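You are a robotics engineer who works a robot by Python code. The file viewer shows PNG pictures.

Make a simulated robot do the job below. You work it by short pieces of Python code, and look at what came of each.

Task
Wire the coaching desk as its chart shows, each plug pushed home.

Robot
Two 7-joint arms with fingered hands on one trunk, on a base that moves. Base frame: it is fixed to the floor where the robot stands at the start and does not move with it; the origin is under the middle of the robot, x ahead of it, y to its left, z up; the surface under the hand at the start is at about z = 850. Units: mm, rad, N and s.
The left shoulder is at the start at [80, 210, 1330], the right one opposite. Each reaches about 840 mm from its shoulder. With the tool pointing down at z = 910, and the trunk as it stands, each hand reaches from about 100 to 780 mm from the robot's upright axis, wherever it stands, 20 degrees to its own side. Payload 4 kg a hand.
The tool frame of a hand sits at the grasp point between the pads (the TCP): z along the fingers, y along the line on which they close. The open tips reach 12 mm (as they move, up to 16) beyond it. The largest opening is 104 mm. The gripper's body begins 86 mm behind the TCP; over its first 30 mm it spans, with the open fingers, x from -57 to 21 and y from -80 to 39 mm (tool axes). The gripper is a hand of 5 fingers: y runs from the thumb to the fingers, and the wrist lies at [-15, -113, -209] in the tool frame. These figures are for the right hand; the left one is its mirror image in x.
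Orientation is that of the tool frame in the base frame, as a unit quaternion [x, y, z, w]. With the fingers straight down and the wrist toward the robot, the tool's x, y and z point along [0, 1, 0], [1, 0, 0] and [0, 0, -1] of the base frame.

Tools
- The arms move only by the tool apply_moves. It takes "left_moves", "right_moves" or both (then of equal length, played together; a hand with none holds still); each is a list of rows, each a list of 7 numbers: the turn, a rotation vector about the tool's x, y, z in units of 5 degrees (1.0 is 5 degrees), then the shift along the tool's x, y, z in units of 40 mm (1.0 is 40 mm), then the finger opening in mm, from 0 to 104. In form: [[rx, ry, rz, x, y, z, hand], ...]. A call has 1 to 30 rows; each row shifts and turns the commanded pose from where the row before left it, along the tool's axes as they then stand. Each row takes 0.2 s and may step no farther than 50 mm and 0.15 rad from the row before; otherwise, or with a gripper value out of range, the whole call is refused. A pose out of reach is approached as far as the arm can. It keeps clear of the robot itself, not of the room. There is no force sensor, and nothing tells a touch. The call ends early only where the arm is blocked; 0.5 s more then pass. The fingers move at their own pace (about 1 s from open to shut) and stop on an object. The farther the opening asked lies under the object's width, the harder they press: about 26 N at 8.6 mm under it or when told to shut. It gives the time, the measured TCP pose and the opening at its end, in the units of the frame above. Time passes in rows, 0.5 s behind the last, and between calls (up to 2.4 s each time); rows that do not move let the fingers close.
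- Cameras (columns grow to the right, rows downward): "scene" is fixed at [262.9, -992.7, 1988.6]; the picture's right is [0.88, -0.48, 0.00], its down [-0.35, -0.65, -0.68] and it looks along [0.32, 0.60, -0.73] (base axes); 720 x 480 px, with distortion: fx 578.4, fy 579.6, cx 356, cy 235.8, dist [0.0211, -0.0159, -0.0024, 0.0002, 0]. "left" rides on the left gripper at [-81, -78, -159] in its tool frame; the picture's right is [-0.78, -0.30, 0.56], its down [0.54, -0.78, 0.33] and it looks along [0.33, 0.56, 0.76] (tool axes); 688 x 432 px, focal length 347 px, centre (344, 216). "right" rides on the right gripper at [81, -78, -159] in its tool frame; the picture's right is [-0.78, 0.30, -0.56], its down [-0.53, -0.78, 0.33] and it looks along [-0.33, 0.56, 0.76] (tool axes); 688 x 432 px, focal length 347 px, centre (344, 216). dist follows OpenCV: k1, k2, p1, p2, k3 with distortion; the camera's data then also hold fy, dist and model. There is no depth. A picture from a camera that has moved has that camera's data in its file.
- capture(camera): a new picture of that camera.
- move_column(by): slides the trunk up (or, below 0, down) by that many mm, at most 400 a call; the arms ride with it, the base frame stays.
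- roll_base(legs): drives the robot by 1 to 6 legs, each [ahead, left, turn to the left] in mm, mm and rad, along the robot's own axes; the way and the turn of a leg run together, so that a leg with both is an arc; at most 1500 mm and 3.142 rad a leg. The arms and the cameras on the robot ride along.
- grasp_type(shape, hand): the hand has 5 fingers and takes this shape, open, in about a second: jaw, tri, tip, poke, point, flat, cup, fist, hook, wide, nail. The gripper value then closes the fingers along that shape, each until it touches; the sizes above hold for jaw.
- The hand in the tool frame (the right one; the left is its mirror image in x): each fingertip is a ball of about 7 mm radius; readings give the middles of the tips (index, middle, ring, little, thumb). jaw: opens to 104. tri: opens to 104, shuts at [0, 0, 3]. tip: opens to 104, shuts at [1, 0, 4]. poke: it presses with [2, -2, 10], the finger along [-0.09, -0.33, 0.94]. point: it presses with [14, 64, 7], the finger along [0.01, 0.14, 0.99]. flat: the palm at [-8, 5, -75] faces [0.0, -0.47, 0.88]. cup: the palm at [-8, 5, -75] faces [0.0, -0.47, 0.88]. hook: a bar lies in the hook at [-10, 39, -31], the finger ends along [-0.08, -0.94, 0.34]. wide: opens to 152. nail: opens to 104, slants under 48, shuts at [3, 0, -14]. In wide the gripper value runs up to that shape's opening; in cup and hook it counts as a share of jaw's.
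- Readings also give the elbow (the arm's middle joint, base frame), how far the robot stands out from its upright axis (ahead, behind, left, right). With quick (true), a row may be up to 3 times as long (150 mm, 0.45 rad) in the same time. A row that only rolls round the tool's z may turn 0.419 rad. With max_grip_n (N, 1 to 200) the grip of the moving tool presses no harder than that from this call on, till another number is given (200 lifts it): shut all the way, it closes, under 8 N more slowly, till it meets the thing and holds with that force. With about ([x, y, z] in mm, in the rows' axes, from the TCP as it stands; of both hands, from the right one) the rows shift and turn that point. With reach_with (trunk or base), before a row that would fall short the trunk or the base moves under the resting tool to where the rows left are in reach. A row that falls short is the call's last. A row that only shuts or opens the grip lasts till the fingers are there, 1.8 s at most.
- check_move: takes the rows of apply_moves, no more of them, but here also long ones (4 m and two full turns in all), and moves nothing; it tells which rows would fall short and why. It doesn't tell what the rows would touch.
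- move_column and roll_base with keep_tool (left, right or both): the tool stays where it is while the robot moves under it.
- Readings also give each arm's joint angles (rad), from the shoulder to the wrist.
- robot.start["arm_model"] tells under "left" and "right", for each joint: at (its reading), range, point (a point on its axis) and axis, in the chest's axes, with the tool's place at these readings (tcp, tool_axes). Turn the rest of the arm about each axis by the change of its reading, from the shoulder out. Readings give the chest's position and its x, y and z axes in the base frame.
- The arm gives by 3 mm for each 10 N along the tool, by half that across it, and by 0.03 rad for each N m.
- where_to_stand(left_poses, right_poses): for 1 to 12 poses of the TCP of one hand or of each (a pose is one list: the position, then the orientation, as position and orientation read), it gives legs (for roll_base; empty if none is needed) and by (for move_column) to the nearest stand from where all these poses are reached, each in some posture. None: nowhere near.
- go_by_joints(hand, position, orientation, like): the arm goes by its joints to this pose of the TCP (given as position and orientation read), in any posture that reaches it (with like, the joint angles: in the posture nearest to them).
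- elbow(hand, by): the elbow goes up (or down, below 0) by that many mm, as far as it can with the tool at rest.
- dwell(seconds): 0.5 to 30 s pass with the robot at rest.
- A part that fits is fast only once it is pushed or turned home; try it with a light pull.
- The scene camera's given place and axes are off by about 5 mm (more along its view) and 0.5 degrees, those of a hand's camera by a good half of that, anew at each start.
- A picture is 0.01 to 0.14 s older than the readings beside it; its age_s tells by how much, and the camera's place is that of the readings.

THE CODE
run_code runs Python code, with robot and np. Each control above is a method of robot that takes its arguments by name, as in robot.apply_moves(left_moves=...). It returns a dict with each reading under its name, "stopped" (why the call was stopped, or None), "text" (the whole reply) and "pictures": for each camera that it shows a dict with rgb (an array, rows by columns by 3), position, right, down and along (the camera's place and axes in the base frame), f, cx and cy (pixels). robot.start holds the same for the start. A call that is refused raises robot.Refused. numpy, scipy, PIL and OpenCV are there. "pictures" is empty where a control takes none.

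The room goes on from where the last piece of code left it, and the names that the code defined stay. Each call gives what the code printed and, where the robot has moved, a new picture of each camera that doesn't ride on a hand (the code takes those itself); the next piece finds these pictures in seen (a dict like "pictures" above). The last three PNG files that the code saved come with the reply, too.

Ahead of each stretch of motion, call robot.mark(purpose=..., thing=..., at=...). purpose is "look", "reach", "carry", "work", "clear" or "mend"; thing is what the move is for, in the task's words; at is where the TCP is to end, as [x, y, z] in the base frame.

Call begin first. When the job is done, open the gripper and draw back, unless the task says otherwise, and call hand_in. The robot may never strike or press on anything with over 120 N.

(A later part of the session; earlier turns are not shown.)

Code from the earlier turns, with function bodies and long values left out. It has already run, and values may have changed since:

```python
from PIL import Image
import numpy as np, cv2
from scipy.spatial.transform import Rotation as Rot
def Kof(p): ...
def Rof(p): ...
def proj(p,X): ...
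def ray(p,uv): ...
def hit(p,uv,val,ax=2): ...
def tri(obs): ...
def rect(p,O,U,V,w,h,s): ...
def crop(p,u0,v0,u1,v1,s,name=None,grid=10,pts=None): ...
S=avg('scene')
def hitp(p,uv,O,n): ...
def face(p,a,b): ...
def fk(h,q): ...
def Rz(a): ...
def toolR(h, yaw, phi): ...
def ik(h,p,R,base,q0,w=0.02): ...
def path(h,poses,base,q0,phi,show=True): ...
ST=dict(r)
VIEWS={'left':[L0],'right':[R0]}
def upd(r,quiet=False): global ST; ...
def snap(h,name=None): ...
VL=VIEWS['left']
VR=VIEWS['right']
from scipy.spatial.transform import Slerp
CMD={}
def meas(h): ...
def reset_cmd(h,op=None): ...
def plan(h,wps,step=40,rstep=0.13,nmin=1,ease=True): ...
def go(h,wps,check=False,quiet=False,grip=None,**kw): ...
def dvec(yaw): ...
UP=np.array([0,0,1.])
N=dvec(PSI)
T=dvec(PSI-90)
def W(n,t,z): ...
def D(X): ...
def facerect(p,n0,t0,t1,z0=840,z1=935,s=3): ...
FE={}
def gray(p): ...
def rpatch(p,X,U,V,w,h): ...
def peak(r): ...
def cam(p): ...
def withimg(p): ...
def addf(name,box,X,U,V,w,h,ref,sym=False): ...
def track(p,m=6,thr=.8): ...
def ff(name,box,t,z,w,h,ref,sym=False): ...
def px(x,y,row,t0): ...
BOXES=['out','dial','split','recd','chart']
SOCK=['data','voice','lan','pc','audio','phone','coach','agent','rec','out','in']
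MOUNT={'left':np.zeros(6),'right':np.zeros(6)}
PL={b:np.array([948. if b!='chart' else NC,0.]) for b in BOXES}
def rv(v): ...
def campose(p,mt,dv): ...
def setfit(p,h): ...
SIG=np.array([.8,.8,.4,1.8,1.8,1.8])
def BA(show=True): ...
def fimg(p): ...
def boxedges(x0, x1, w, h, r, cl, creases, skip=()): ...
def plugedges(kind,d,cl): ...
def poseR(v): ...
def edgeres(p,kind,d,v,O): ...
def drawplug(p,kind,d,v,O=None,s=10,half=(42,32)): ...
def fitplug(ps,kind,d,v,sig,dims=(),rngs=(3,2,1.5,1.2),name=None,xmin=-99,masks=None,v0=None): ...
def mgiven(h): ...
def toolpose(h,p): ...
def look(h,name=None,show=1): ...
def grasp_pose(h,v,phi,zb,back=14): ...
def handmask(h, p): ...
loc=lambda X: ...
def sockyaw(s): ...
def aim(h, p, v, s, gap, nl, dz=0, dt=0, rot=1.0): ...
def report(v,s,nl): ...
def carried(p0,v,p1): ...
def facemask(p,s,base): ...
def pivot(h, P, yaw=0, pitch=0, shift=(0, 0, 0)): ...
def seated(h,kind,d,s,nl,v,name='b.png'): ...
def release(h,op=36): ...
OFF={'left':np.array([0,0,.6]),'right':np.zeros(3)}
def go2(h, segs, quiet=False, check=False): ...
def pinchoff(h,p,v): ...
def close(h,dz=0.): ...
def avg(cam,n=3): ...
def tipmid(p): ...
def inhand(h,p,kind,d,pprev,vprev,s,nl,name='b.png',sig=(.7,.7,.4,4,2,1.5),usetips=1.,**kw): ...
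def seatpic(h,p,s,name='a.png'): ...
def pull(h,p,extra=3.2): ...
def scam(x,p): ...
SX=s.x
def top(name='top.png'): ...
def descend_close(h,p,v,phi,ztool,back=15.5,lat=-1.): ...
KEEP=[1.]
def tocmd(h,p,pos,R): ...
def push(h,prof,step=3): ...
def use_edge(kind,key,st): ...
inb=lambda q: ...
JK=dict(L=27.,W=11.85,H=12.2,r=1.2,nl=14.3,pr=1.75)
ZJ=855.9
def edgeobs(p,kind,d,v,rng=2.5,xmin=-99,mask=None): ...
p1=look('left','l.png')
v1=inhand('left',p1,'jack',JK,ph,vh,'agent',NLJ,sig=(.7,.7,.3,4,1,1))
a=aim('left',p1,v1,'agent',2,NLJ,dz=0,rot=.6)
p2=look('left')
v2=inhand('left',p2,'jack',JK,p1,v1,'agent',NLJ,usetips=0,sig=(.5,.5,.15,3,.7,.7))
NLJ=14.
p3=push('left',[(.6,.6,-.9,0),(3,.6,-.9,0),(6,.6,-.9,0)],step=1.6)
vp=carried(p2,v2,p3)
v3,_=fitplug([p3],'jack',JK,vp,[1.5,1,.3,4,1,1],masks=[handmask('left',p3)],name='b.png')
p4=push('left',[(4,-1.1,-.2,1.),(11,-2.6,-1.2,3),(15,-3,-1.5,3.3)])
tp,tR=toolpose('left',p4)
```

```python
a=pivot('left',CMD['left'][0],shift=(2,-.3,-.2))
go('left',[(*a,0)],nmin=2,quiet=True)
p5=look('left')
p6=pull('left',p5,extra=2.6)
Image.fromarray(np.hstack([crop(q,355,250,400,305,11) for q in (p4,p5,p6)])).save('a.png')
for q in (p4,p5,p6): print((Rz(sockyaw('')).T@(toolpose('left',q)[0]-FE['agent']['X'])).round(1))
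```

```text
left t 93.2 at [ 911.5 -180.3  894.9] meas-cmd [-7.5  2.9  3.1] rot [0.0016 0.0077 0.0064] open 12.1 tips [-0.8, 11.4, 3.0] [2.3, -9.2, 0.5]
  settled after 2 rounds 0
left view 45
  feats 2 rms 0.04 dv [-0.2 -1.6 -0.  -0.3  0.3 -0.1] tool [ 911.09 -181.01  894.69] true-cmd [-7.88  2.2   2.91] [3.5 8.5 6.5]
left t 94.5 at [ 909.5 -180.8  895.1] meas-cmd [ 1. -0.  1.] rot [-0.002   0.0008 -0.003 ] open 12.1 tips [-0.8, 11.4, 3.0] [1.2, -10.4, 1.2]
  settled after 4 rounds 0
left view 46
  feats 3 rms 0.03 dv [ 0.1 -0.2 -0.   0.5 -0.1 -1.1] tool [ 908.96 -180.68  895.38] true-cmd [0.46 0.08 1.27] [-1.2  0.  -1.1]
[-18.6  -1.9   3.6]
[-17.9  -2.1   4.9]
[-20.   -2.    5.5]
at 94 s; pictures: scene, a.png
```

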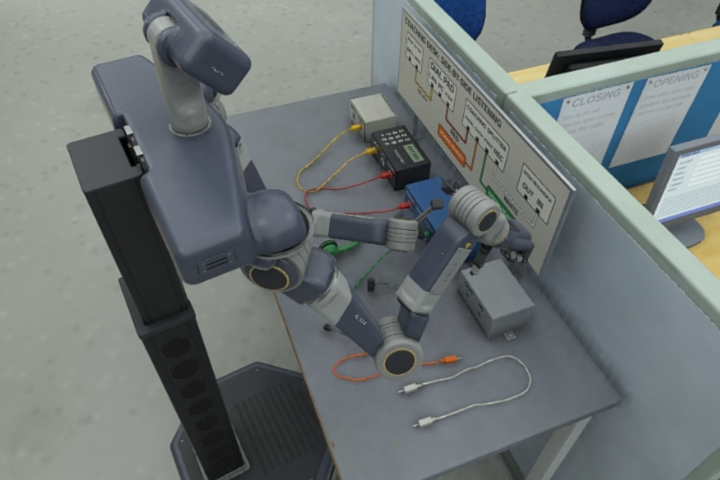

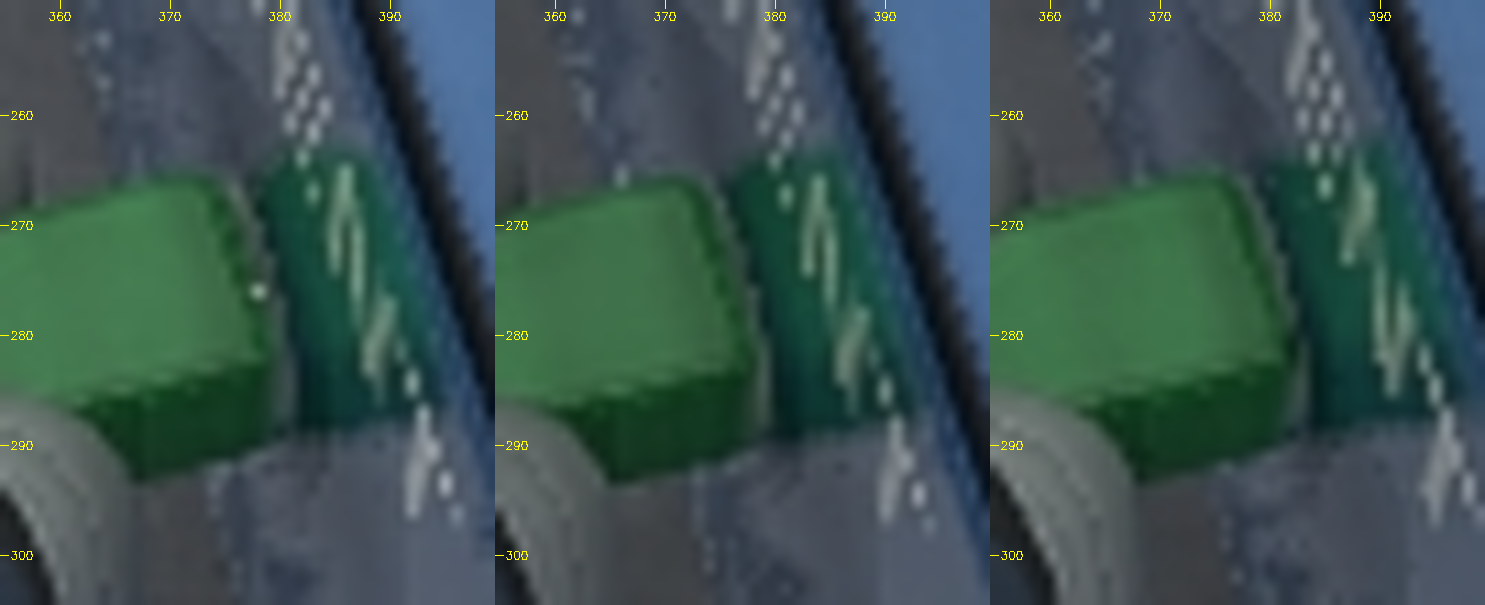

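```python
S0=scam(SX,S);c0=cam(VR[0])
for nm,a,b in [('exit',(381,343),(319.5,263)),('arm top',(416,328),(333,216)),('pad',(371,285),(250,177)),('mic',(327,327),(233,286.5))]: print(nm,tri([(S0,a),(c0,b)]))
pts=[(319.5,263),(319,275),(312,289),(297,302),(284,320),(279.5,335),(283,347),(293,351),(307,346),(322,332),(333,312),(339,293),(352,274),(365,259),(377,246)]
Xs=np.array([hit(c0,q,853) for q in pts]);print('length',np.linalg.norm(np.diff(Xs,axis=0),axis=1).sum(),Xs[0],Xs[-1])
JO=dict(JK)
vo,_=fitplug([VR[0]],'jack',JO,[794,-507,ZJ,-16,0,0],[5,5,.1,8,.3,.3],name='b.png')
lp=np.array([780,225,975.]);lR=toolR('left',-62,30)
t_,Rm=mgiven('left');Rc=lR@Rm;q=dict(position=lp+lR@t_,right=Rc[:,0],down=Rc[:,1],along=Rc[:,2],f=347.3,cx=344,cy=216)
print({k:proj(q,FE[k]['X']).round().tolist() for k in ('voice','lan','audio','phone','coach','agent')})
cp,cR,_=CMD['left'];mid=Slerp([0,1],Rot.from_matrix([cR,lR]))
Lsegs=[([(cp+30*UP-14*N,cR,36),(np.array([850,-60,985.]),mid(.4).as_matrix(),50),(lp,lR,70)],dict(step=44))]
go2('left',Lsegs,check=True)
reset_cmd('right',104)
gp,gR=grasp_pose('right',vo,35,857.8,16)
Rsegs=[([(gp+60*UP-6*dvec(vo[3]),gR,36)],dict(step=40)),([(gp+20*UP,gR,34)],dict(step=16))]
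go2('right',Rsegs,check=True)
```

```text
exit (array([ 663.55005594, -398.60893176,  868.85067183]), [array([ 0.6, -0.6]), array([-0.5,  1.2])])
arm top (array([ 759.30395149, -395.73516085,  855.72517508]), [array([ 0.2, -0.2]), array([-0.1,  0.4])])
pad (array([ 722.35777115, -247.28267632,  872.49722101]), [array([ 0.1, -0.1]), array([-0.1,  0.2])])
mic (array([ 574.94128246, -301.06762513,  865.73220128]), [array([ 0.1, -0.1]), array([-0.1,  0.3])])
length 402.56725933868836 [ 673.77100311 -405.28839352  853.        ] [ 762.12017453 -496.80622745  853.        ]
pose [ 792.82 -506.13  855.9   -17.9    -0.01   -0.08] {} n [12] med [0.28]
{'voice': [320.0, 124.0], 'lan': [430.0, 142.0], 'audio': [552.0, 161.0], 'phone': [724.0, 189.0], 'coach': [811.0, 203.0], 'agent': [906.0, 218.0]}
13 rows: every row is in reach
left fingertips at the last pose, as now bent (base frame): [[789.0, 228.0, 972.0], [760.0, 257.0, 1022.0], [750.0, 272.0, 1019.0], [743.0, 283.0, 1017.0], [770.0, 220.0, 974.0]]
21 rows: every row is in reach
right fingertips at the last pose, as now bent (base frame): [[757.0, -556.0, 880.0], [741.0, -486.0, 914.0], [725.0, -478.0, 912.0], [714.0, -473.0, 910.0], [792.0, -444.0, 879.0]]
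at 94 s; pictures: scene, b.png
```

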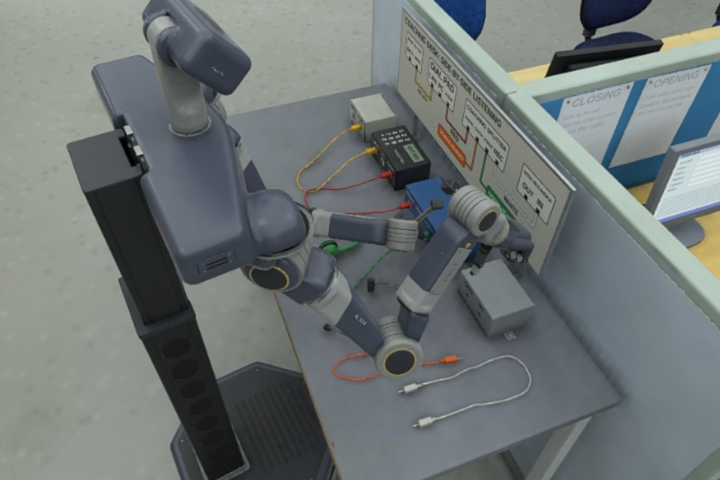

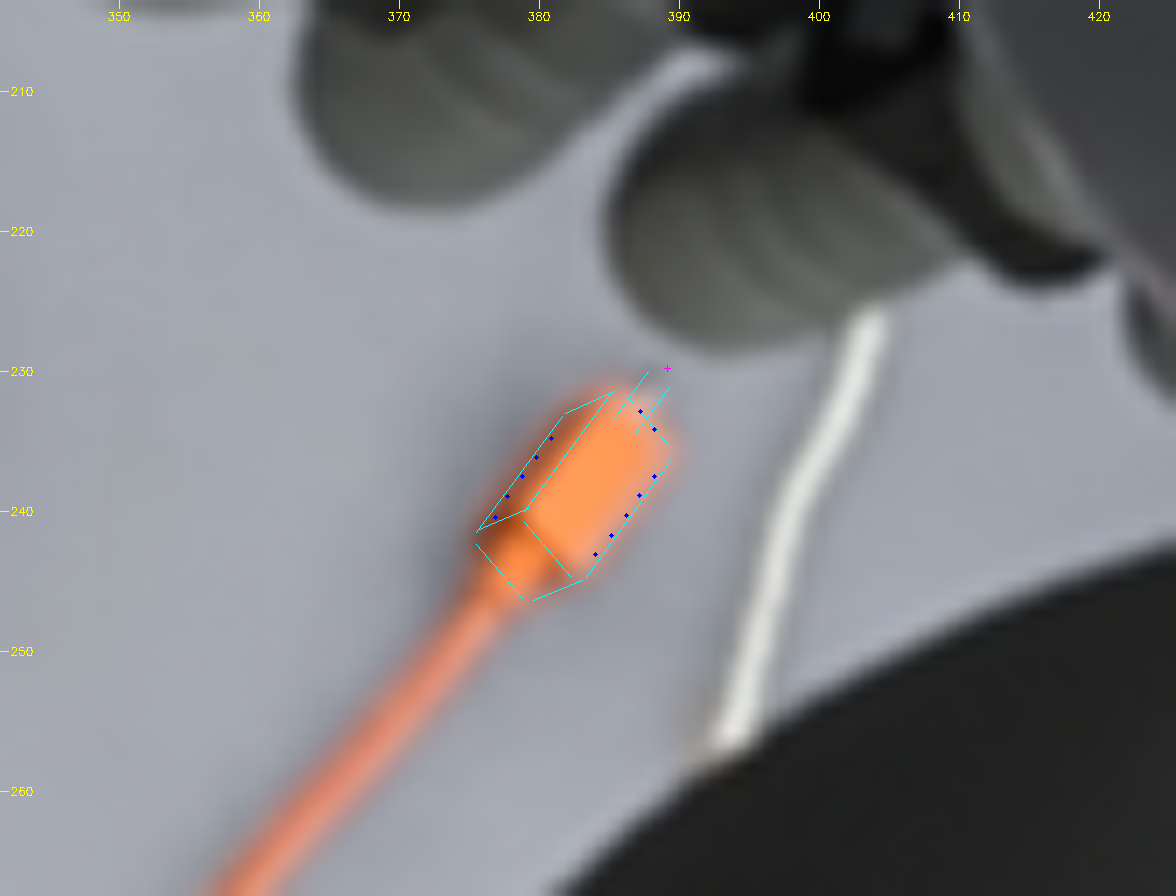

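```python
def goboth(Ls,Rs,dl=0,dr=0):
    out={};ends={}
    for h,segs,dly in (('left',Ls,dl),('right',Rs,dr)):
        c0=CMD[h];rows=[[0,0,0,0,0,0,c0[2]]]*dly
        for wps,kw in segs:
            r_,CMD[h]=plan(h,wps,**kw);rows=rows+r_
        out[h]=rows
    n=max(map(len,out.values()))
    for h in out: out[h]=out[h]+[[0,0,0,0,0,0,CMD[h][2]]]*(n-len(out[h]))
    for i in range(0,n,30):
        r=robot.apply_moves(left_moves=out['left'][i:i+30],right_moves=out['right'][i:i+30]);upd(r)
        if r['stopped']: print(r['text']);break
    for h in out: print(h,'meas-cmd',(meas(h)[0]-CMD[h][0]).round(1))
release('left')
robot.mark(purpose='reach',thing='orange headset plug',at=[float(x) for x in gp])
goboth(Lsegs,Rsegs,0,3)
pl=look('left','l.png')
p=look('right','r.png')
```

```text
released, opening 34.6
t 101.8 base [371.1, -168.4, 0.009] chest [372.5, -167.6, 1268.9]
left [779.6, 226.1, 975.7] [0.498, 0.828, -0.135, 0.221] open 70.1 q [ 0.21  0.32  0.85  1.91  0.5  -1.74 -0.22] elb [534.8, 45.0, 981.4]
right [774.1, -500.3, 882.4] [0.942, -0.149, 0.298, 0.048] open 36.6 q [ 0.59 -0.18 -0.61  1.88 -0.91 -1.42  2.09] elb [388.9, -350.3, 975.5]
left meas-cmd [-0.4  1.1  0.7]
right meas-cmd [-0.6  0.5  1.7]
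left view 47
  feats 13 rms 0.05 dv [ 1.1  0.8  0.1  0.5 -0.4 -0.3] tool [779.02 225.79 975.64] true-cmd [-0.98  0.79  0.64] [-0.   0.8 -0.8]
right view 3
  feats 0 rms -1.00 dv [0. 0. 0. 0. 0. 0.] tool [ 774.73 -500.77  881.76] true-cmd [0.01 0.04 1.08] [-3.5 -2.4 -0.7]
at 102 s; pictures: scene, l.png, r.png
```

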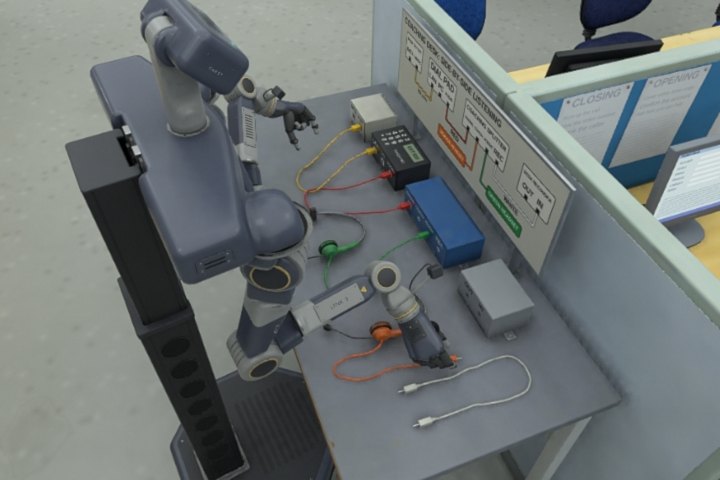

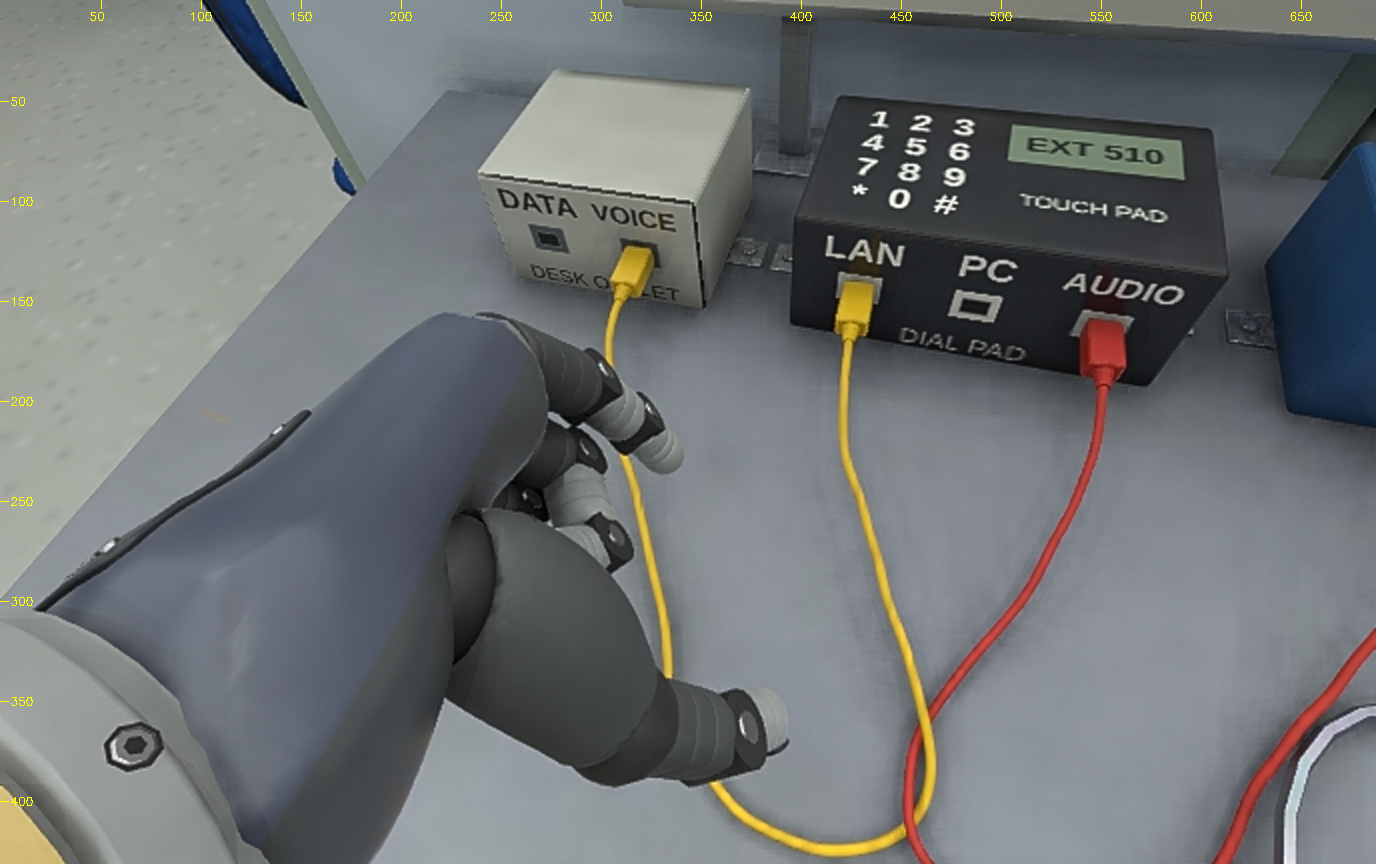

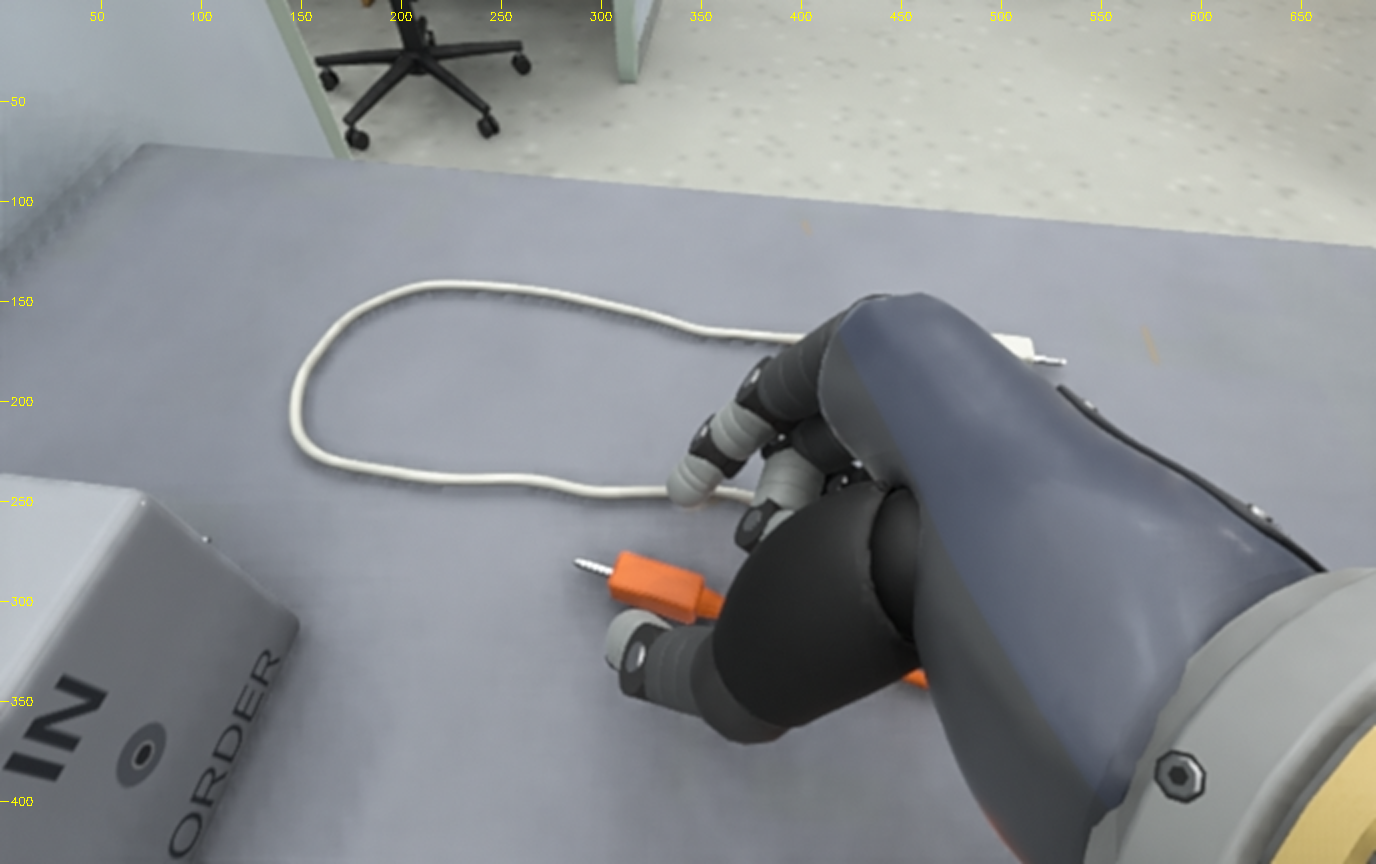

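```python
R3=VR[3];nrec=D(FE['out']['X'])[0]
Xin=hitp(cam(R3),(70.5,377.3),FE['out']['X'],dvec(sockyaw('')));print(D(Xin),D(FE['out']['X']))
addf('in','recd',Xin,T,-UP,10,10,R3,True)
addf('tIN','recd',hitp(cam(R3),(28,365),FE['out']['X'],dvec(sockyaw(''))),T,-UP,10,9,R3)
addf('tDER','recd',hitp(cam(R3),(123,352),FE['out']['X'],dvec(sockyaw(''))),T,-UP,14,6,R3)
for q in VR: print(track(q,8,.7).keys())
# fingertips: mirrored left picture against the right one
Lm=cv2.GaussianBlur(gray(VL[39])[:,::-1].copy(),(0,0),.8);Rg_=gray(R3)
TIPOBS=[]
for i,(u,v,w) in ((0,(687-340,247,12)),(4,(687-367,322,13))):
    t=cv2.resize(Lm[v-w:v+w+1,u-w:u+w+1],None,fx=4,fy=4,interpolation=cv2.INTER_CUBIC);m=12
    big=cv2.resize(Rg_[v-w-m:v+w+m+1,u-w-m:u+w+m+1],None,fx=4,fy=4,interpolation=cv2.INTER_CUBIC)
    gm=lambda a:np.hypot(cv2.Sobel(a,cv2.CV_32F,1,0,ksize=5),cv2.Sobel(a,cv2.CV_32F,0,1,ksize=5))
    sft,sc=peak(cv2.matchTemplate(gm(big),gm(t),cv2.TM_CCOEFF_NORMED))
    tp,tR=toolpose('left',VL[39]);tipL=(VL[39]['tips'][i]+R3['tips'][i]*[-1,1,1])/2
    pl_=proj(cam(VL[39]),tp+tR@tipL);want=np.array([687-pl_[0],pl_[1]])+sft
    tp,tR=toolpose('right',R3);now=proj(cam(R3),tp+tR@(tipL*[-1,1,1]))
    print(i,sft,sc,want,now,VL[39]['tips'][i],R3['tips'][i]);TIPOBS.append((tipL*[-1,1,1],want))
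print(MOUNT)
```

```text
[942.79363762 329.96942975 891.23377704] [943.18089376 269.93041878 890.01567181]
dict_keys(['coach', 'agent', 'rec', 'out', 'tCOACH', 'tAGENT', 'tREC', 'tCO', 'tING', 'tSPL', 'tTER', 'tOUT', 'cET'])
dict_keys(['rec', 'out', 'tOUT', 'cGR', 'cET', 'cWH', 'cIN', 'in', 'tIN'])
dict_keys(['out', 'tOUT', 'cET', 'in', 'tIN'])
dict_keys(['in', 'tDER'])
0 [-3.83065202 -7.44801139] 0.7995052 [344.0671662  241.94799997] [344.43203596 244.6434774 ] [ 0.3 24.5  3.8] [ 1.1 24.1  4.3]
4 [-4.44061849 -6.70419809] 0.94735104 [316.81714291 322.3099138 ] [317.43878554 323.9067846 ] [  0.1 -26.1   3. ] [  0.2 -25.5   3.5]
{'left': array([ 0.14753429, -1.97604931, -1.02553808,  0.461894  ,  2.76206774,  2.05612315]), 'right': array([ 0.40490384,  1.15313868, -0.83289532,  0.98597556,  3.52024962, -1.40341792])}
at 102 s; pictures: none, as the robot has not moved
```

```python
from scipy.optimize._numdiff import approx_derivative,group_columns
def BA(show=True):
    views=[(h,p) for h in('left','right') for p in VIEWS[h] if len(p.get('obs',{}))>0]
    names=list(FE);ni={k:i for i,k in enumerate(names)}
    x0=np.r_[MOUNT['left'],MOUNT['right'],np.concatenate([PL[b] for b in BOXES]),np.concatenate([FE[k]['X'] for k in names]),np.concatenate([p.get('dv',np.zeros(6)) for h,p in views])]
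    oF=12+2*len(BOXES);oV=oF+3*len(names)
    pre=[(np.array([ni[k] for k in p['obs']]),np.array([v[0] for v in p['obs'].values()])) for h,p in views]
    tm,Rm=mgiven('right')
    def res(x,sp=None):
        out=[];Xs=x[oF:oV].reshape(-1,3)
        def add(r,cols):
            r=np.atleast_1d(r)
            if sp is not None: sp.append((len(r),cols))
            out.append(r)
        for j,(h,p) in enumerate(views):
            o=0 if h=='left' else 6;dv=x[oV+6*j:oV+6*j+6]
            pos,R=campose(p,x[o:o+6],dv);idx,uv=pre[j]
            c=(Xs[idx]-pos)@R;e=(c[:,:2]/c[:,2:]*p['f']+[p['cx'],p['cy']]-uv)
            p['res']=e
            if sp is None: out.append(e.ravel()/.15)
            else:
                for i,ee in zip(idx,e): add(ee/.15,list(range(o,o+6))+list(range(oV+6*j,oV+6*j+6))+list(range(oF+3*i,oF+3*i+3)))
            add(dv/SIG,list(range(oV+6*j,oV+6*j+6)))
        add(x[:12]/np.array([2,2,2,4,4,4]*2),list(range(12)))
        for P_,uv in TIPOBS:
            c=(P_-tm-Rm@x[6:9])@(Rm@rv(x[9:12]*1e-3));add((c[:2]/c[2]*347.3+[344,216]-uv)/1.,list(range(6,12)))
        a,b=ni['in'],ni['out'];add((np.linalg.norm(Xs[a]-Xs[b])-58)/.15,list(range(oF+3*a,oF+3*a+3))+list(range(oF+3*b,oF+3*b+3)))
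        for k,i in ni.items():
            f=FE[k];cols=list(range(oF+3*i,oF+3*i+3));d=D(Xs[i])
            if f['box'] in BOXES:
                b=12+2*BOXES.index(f['box']);t0={'out':-467,'dial':-254,'split':27,'recd':300,'chart':0}[f['box']]
                add((d[0]-x[b]-x[b+1]*1e-3*(d[1]-t0))/(.25 if f['box']!='chart' else 1),cols+[b,b+1])
            elif f['box']=='dialtop': add((Xs[i][2]-Xs[ni['ext']][2])/.2,cols+[oF+3*ni['ext']+2])
            add((Xs[i]-x0[oF+3*i:oF+3*i+3])/30,cols)
            if f['sock'] and k!='audio': add((Xs[i][2]-Xs[ni['audio']][2])/.15,cols+[oF+3*ni['audio']+2])
        for b in range(len(BOXES)):
            if b!=1: add((x[13+2*b]-x[15])/(8 if b==4 else 2),[13+2*b,15])
        return np.concatenate(out)
    sp=[];r0=res(x0,sp);Sp=np.zeros((len(r0),len(x0)),dtype=np.int8);i=0
    for n_,cols in sp: Sp[i:i+n_,cols]=1;i+=n_
    from scipy.sparse import csc_matrix
    Sp=csc_matrix(Sp);grp=group_columns(Sp);x=x0.copy()
    for it in range(5):
        r=res(x);J=approx_derivative(res,x,method='2-point',abs_step=1e-4,sparsity=(Sp,grp))
        w=1/np.sqrt(1+(r/2)**2) if it>0 else np.ones(len(r));Jw=J.multiply(w[:,None]).tocsr()
        H=(Jw.T@Jw).toarray();x=x-np.linalg.solve(H+1e-6*np.eye(len(x)),Jw.T@(r*w))
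    r=res(x);sd=np.sqrt(np.diag(np.linalg.inv(H+1e-6*np.eye(len(x)))))
    MOUNT['left'],MOUNT['right']=x[:6],x[6:12]
    for b,k in enumerate(BOXES): PL[k]=x[12+2*b:14+2*b]
    for k,i in ni.items(): FE[k]['X']=x[oF+3*i:oF+3*i+3].copy()
    for j,(h,p) in enumerate(views): p['dv']=x[oV+6*j:oV+6*j+6];p['sd']=sd[oV+6*j:oV+6*j+6]
    for h in VIEWS:
        for p in VIEWS[h]: setfit(p,h)
    if show:
        print('mount',x[:12].round(2),'sd',sd[:12].round(1));print({k:v.round(2) for k,v in PL.items()})
        print({k:D(FE[k]['X']).round(2).tolist() for k in SOCK if k in FE})
        for h,p in views:
            if h=='right': print(h,len(p['obs']),'rms %.2f'%np.sqrt((p['res']**2).mean()),p['dv'].round(1),p['sd'].round(1))
BA(False)
for q in VR: track(q,4,.75)
BA()
p=R3
vg,_=fitplug([p],'jack',JO,vo,[3,3,.1,5,.3,.3],name='b.png',rngs=(5,3,2,1.5));pinchoff('right',p,vg)
```

```text
mount [ 0.09 -1.9  -1.4   0.56  2.77  2.09  0.69  2.38 -1.37  2.17  3.84 -1.26] sd [0.4 0.5 0.8 0.6 0.7 0.8 0.6 0.6 0.9 1.9 2.1 1.6]
{'out': array([947.97,  -6.76]), 'dial': array([946.61,  -6.62]), 'split': array([944.8 ,  -6.52]), 'recd': array([942.72,  -6.7 ]), 'chart': array([1090.4 ,   -5.47])}
{'data': [948.0, -488.51, 890.29], 'voice': [947.72, -431.0, 890.19], 'lan': [946.87, -308.19, 890.31], 'pc': [946.53, -250.14, 890.3], 'audio': [946.14, -192.16, 890.27], 'phone': [945.25, -57.28, 890.27], 'coach': [944.89, 0.89, 890.23], 'agent': [944.53, 58.85, 890.27], 'rec': [944.15, 116.85, 890.29], 'out': [942.89, 270.47, 890.27], 'in': [942.51, 328.48, 890.27]}
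right 11 rms 0.03 [ 0.2  0.1  0.1 -0.2 -1.   0. ] [0.6 0.7 0.4 1.5 1.6 1.5]
right 8 rms 0.03 [-0.3 -0.  -0.   0.1  0.4  0.5] [0.6 0.5 0.3 1.5 1.6 1.4]
right 5 rms 0.03 [ 0.5  0.   0.1 -0.1 -0.5 -0.4] [0.5 0.5 0.3 1.6 1.6 1.4]
right 2 rms 0.00 [-0.1  0.7 -0.  -0.1  0.1  0.4] [0.7 0.6 0.4 1.8 1.8 1.8]
pose [ 792.51 -506.27  855.92  -19.42    0.06    0.61] {} n [45] med [0.11]
  pinch middle in plug frame [-16.2   0.9  23. ]
at 102 s; pictures: b.png
```

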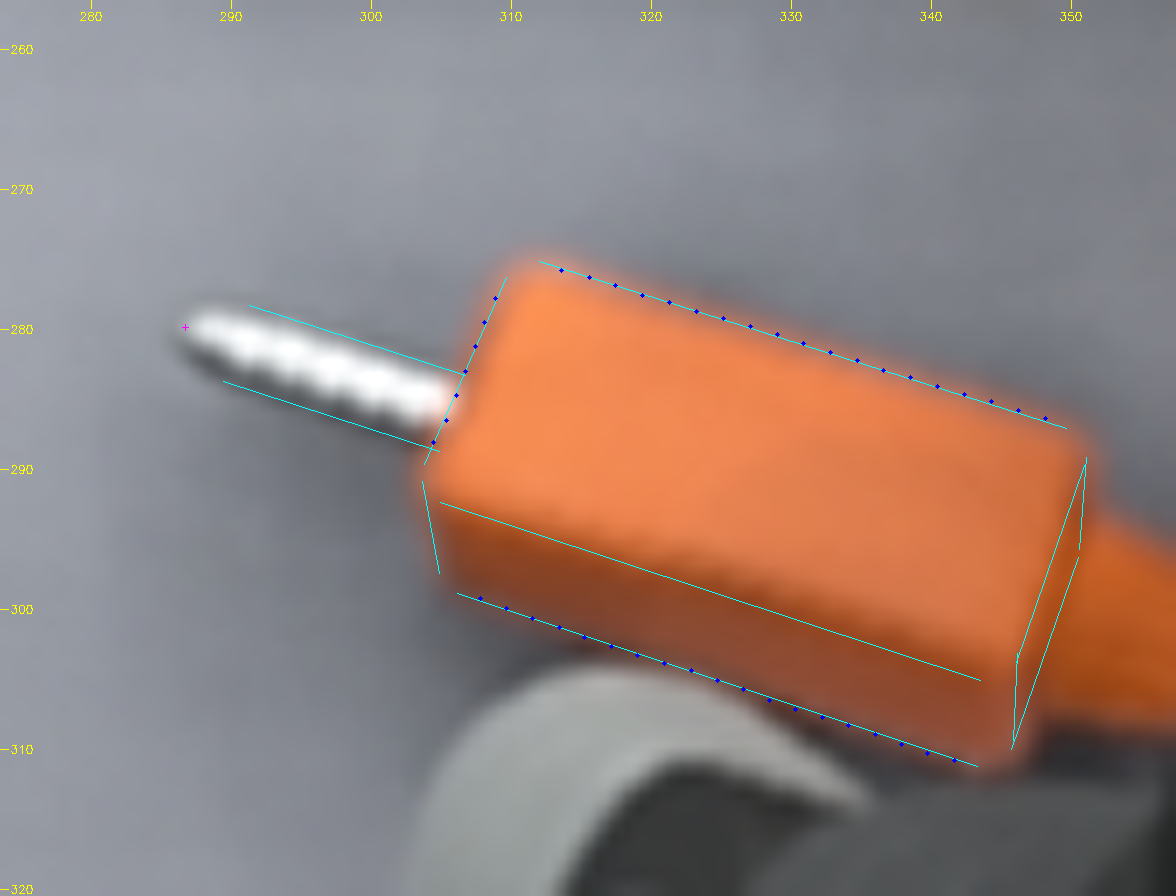

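```python
X,e=tri([(cam(VL[39]),(397.9,284.7)),(cam(VL[1]),(668.2,201.3)),(cam(VL[2]),(679.4,174.3))]);print(X,e,FE['agent']['X'][2]-X[2])
g_,_=fitplug([VL[39],VL[1],VR[0]],'jack',JK,[824,-201.7,856.3,-7.9,0,0],[5,5,5,10,.1,.1],masks=[None,inb,None]);print(FE['agent']['X'][2]-g_[2])
zj=lambda: FE['agent']['X'][2]-33.9
vg,_=fitplug([p],'jack',JO,np.r_[vg[:2],zj(),vg[3],0,0],[3,3,.1,5,.3,.3])
OFF['right']=np.array([0,0,.3]);KEEP[0]=.6
ph=descend_close('right',p,vg,35,860.7,back=16);KEEP[0]=1.
vh,_=fitplug([ph],'jack',JO,np.r_[vg[:2],zj(),vg[3],0,0],[3,3,.15,5,.7,1],masks=[handmask('right',ph)],name='b.png');pinchoff('right',ph,vh)
print(ST['right_fingertips'],ph['obs'].keys())
```

```text
[ 837.68849197 -203.58191404  855.90207979] [array([-0.3,  0.1]), array([-0.1, -0.3]), array([-0. ,  0.2])] 34.36436797190231
pose [ 823.5  -201.88  857.02   -7.91   -0.      0.06] {} n [46, 15, 15] med [0.08, 0.18, 0.31]
33.251406708152786
pose [ 792.47 -506.07  856.39  -19.46    0.06    0.4 ] {} n [45] med [0.08]
right t 104.6 at [ 771.9 -499.7  861.8] meas-cmd [-3.   0.1  1.4] rot [-0.0054  0.0053  0.0013] open 16.9 tips [1.2, 10.8, 3.3] [0.7, -11.1, 0.8]
right view 4
  feats 1 rms 0.01 dv [-0.4  0.6 -0.1 -0.1  0.3  0.4] tool [ 772.36 -499.6   862.53] true-cmd [-2.53  0.16  2.13] [-3.3  6.4  2.6]
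pose [ 791.83 -506.96  856.52  -17.28   -0.15    0.74] {} n [32] med [0.15]
  pinch middle in plug frame [-18.8   1.4   4.9]
[[1.2, 10.8, 3.3], [-8.4, -2.6, -58.9], [-25.1, -5.0, -65.0], [-37.0, -5.5, -69.8], [0.7, -11.1, 0.8]] dict_keys(['tDER'])
at 105 s; pictures: scene, b.png
```

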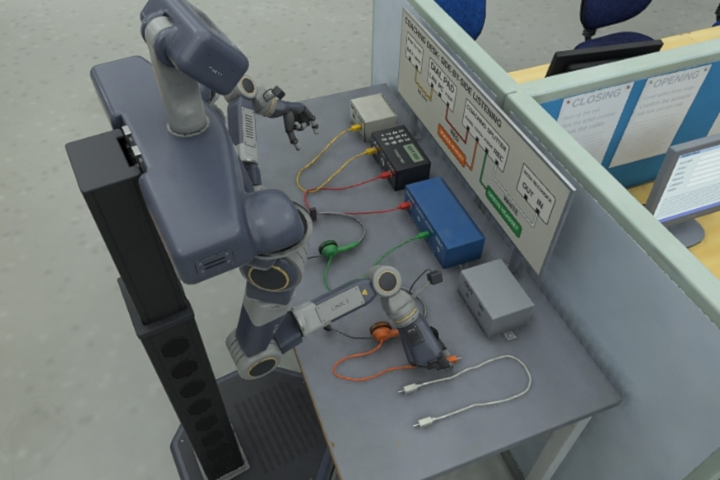

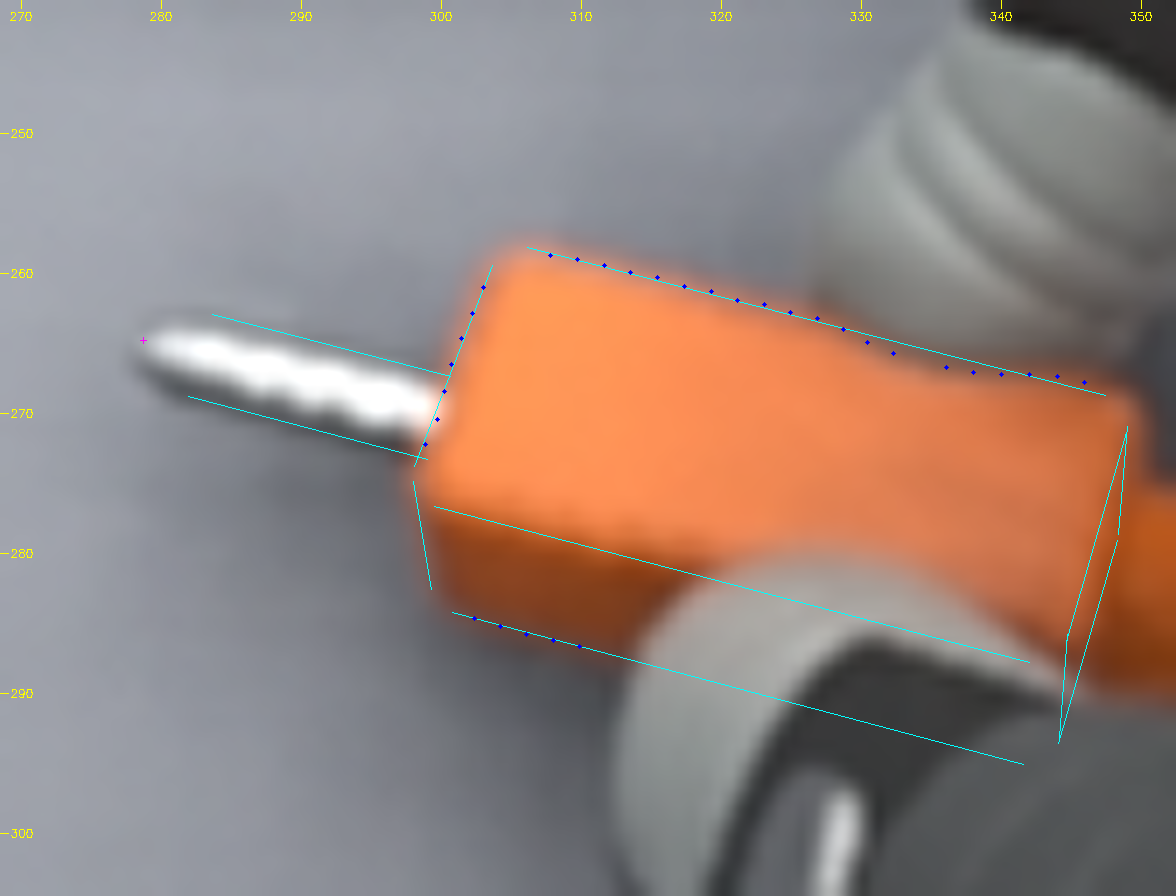

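```python
def handmask(h,p):
    tp,tR=toolpose(h,p);c=cam(p);th=proj(c,tp+tR@p['tips'][4]);ix=proj(c,tp+tR@p['tips'][0])
    return lambda q: np.linalg.norm(q-th)<18 or np.linalg.norm(q-th-np.array([-12 if h=='left' else 12,4]))<18 or np.linalg.norm(q-ix)<11.5
vh,_=fitplug([ph],'jack',JO,np.r_[vh[:2],zj(),vh[3],0,0],[3,3,.1,5,.5,.7],masks=[handmask('right',ph)])
KEEP[0]=.3;tp_,tR_=aim('right',ph,vh,'coach',8,NLJ,dz=.5);KEEP[0]=1.
cp,cR,_=CMD['right'];mid=Slerp([0,1],Rot.from_matrix([cR,tR_]));m=lambda s:mid(s).as_matrix()
segs=[([(cp+np.array([-2,4,40]),cR,0),((765,-445,1050),m(.1),0),((800,-305,1080),m(.4),0),((850,-175,990),m(.8),0),(tp_-20*N+2*UP,tR_,0)],dict(step=38)),([(tp_,tR_,0)],dict(step=7))]
go2('right',segs,check=True)
fin=tp_+30*N;G=Rz(-3.5)
go2('right',segs+[([(fin+3*dvec(82),G@tR_,0)],dict(step=15))],check=True)
```

```text
pose [ 791.84 -506.87  856.51  -16.14   -0.02    0.37] {} n [22] med [0.06]
22 rows: every row is in reach
right fingertips at the last pose, as now bent (base frame): [[894.0, -128.0, 894.0], [854.0, -105.0, 940.0], [838.0, -99.0, 935.0], [825.0, -98.0, 932.0], [897.0, -106.0, 896.0]]
26 rows: every row is in reach
right fingertips at the last pose, as now bent (base frame): [[923.0, -129.0, 894.0], [885.0, -104.0, 940.0], [869.0, -97.0, 935.0], [857.0, -95.0, 932.0], [927.0, -107.0, 896.0]]
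at 105 s; pictures: scene
```

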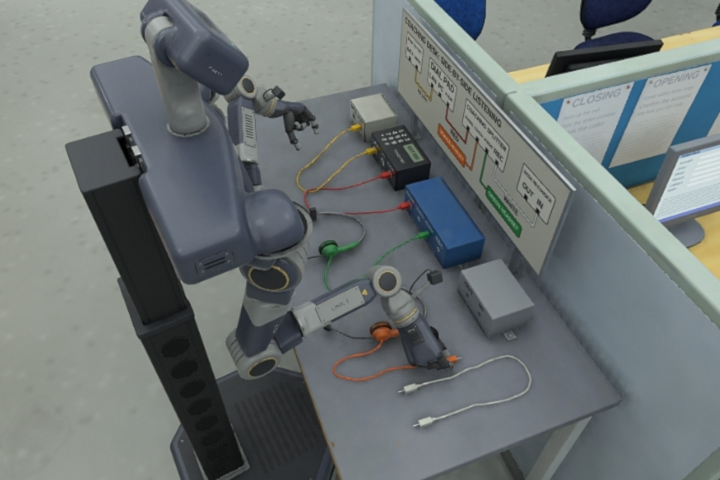

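```python
robot.mark(purpose='carry',thing='orange headset plug to COACH',at=[float(x) for x in tp_])
go2('right',[([(cp+np.array([-2,4,40]),cR,0),((765,-445,1050),m(.1),0),((800,-305,1080),m(.4),0),((840,-200,1010),m(.8),0)],dict(step=36))])
pm=look('right','r.png')
Sx=avg('scene');crop(Sx,280,190,500,400,5,'a.png');
```

```text
right t 109.1 at [ 836.8 -198.2 1008. ] meas-cmd [-3.2  1.8 -2. ] rot [-0.0036 -0.0013  0.0015] open 14.6 tips [2.3, 10.9, 3.2] [2.5, -10.5, 2.4]
  q [-1.41  0.85  0.95  1.39 -1.58 -1.77  2.18] elb [469.2, -159.9, 1066.2] chest [373.0, -166.1, 1269.7]
  settled after 7 rounds 4
right view 5
  feats 6 rms 0.04 dv [-1.1  0.2 -0.2  1.1  0.7 -0.7] tool [ 836.94 -198.04 1009.54] true-cmd [-3.06  1.96 -0.46] [-1.5 -0.1  1.4]
  settled after 1 rounds 9
at 117 s; pictures: scene, r.png, a.png
```

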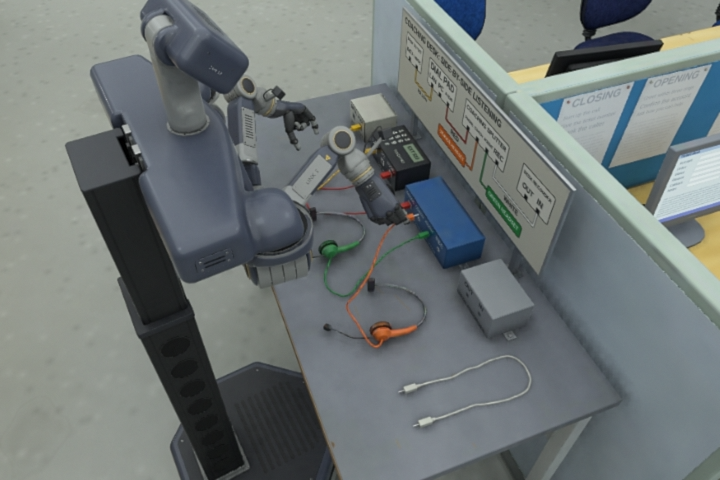

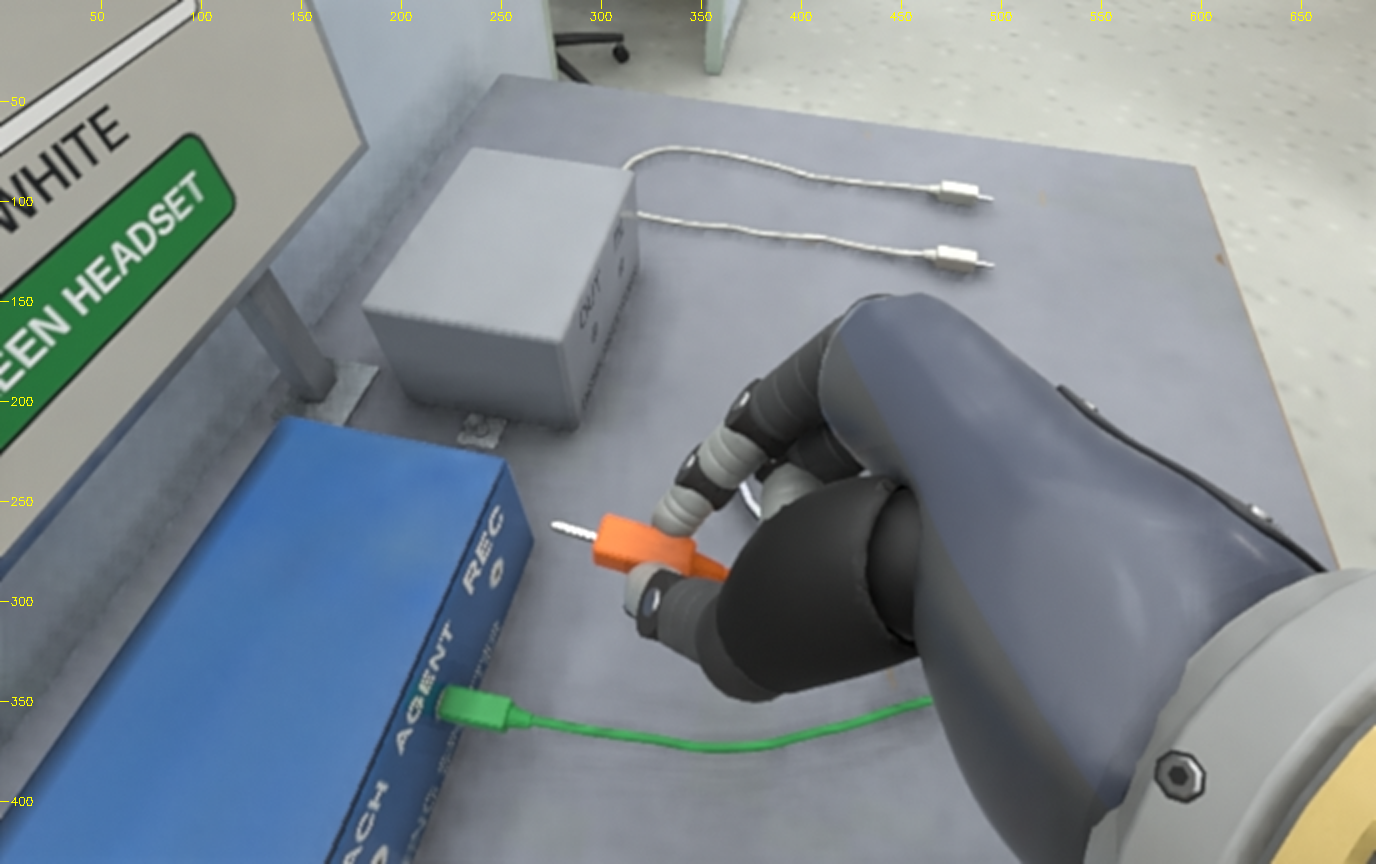

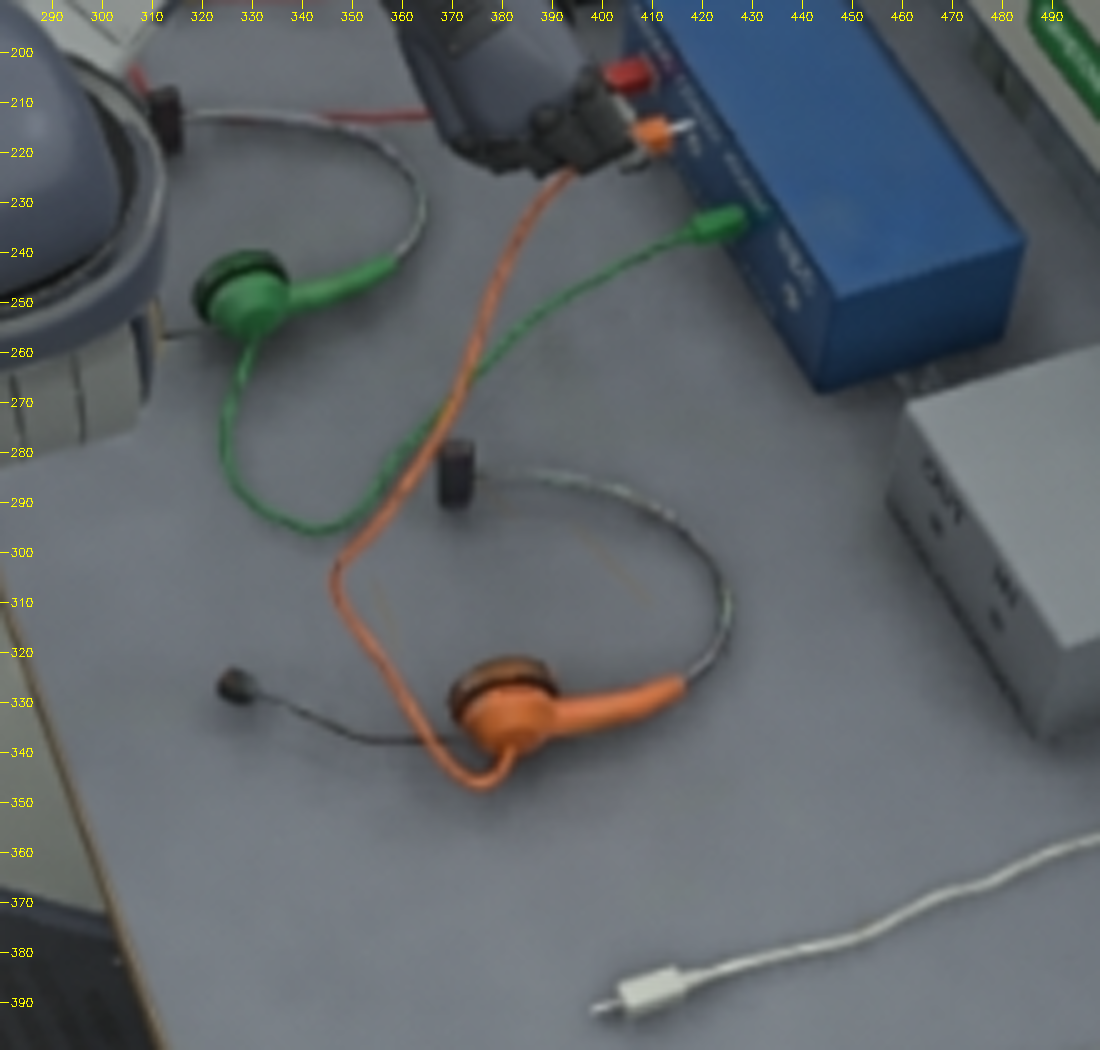

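```python
segs=[([(np.array([872,-135,975.]),tR_,0),(tp_-12*N+22*UP,tR_,0),(tp_-8*N+1*UP,tR_,0)],dict(step=22)),([(tp_,tR_,0)],dict(step=5))]
go2('right',segs)
p1=look('right','r.png')
v1=inhand('right',p1,'jack',JO,ph,vh,'coach',NLJ,sig=(.7,.7,.3,4,1.5,1));print(p1['obs'].keys(),p1.get('sd',np.zeros(1)).round(2))
Sx=avg('scene');crop(Sx,280,190,500,400,5,'a.png');
```

```text
right t 122.1 at [ 894.6 -114.7  894.2] meas-cmd [-0.7  2.2 -2. ] rot [-0.0037 -0.0003 -0.0024] open 13.0 tips [1.2, 10.7, 3.0] [-0.1, -11.1, 1.7]
  q [-1.13  0.99  0.94  0.6  -1.59 -1.61  2.69] elb [539.1, -150.7, 1094.8] chest [373.4, -166.8, 1268.8]
  settled after 3 rounds 0
right view 6
  feats 7 rms 0.08 dv [-1.   0.6 -0.4 -0.6  0.8 -1.7] tool [ 894.29 -115.32  895.4 ] true-cmd [-1.02  1.6  -0.84] [-4.4  0.4 -3.5]
  tips moved (ahead,left,up) [-0.15  0.06 -0.48] prior [ 914.26 -119.71  889.33   -8.19   -0.3     0.03]
pose [ 916.05 -121.03  889.51  -10.45   -3.06    0.64] {} n [25] med [0.13]
  tip vs coach: ahead -6.92 left 0.23 up -1.03 | yaw -2.6 pitch -3.1 roll 0.6
dict_keys(['coach', 'rec', 'out', 'tPH', 'tONE', 'tCOACH', 'tAGENT']) [0.36 0.39 0.35 1.27 1.7  1.23]
at 122 s; pictures: scene, r.png, b.png, a.png
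```

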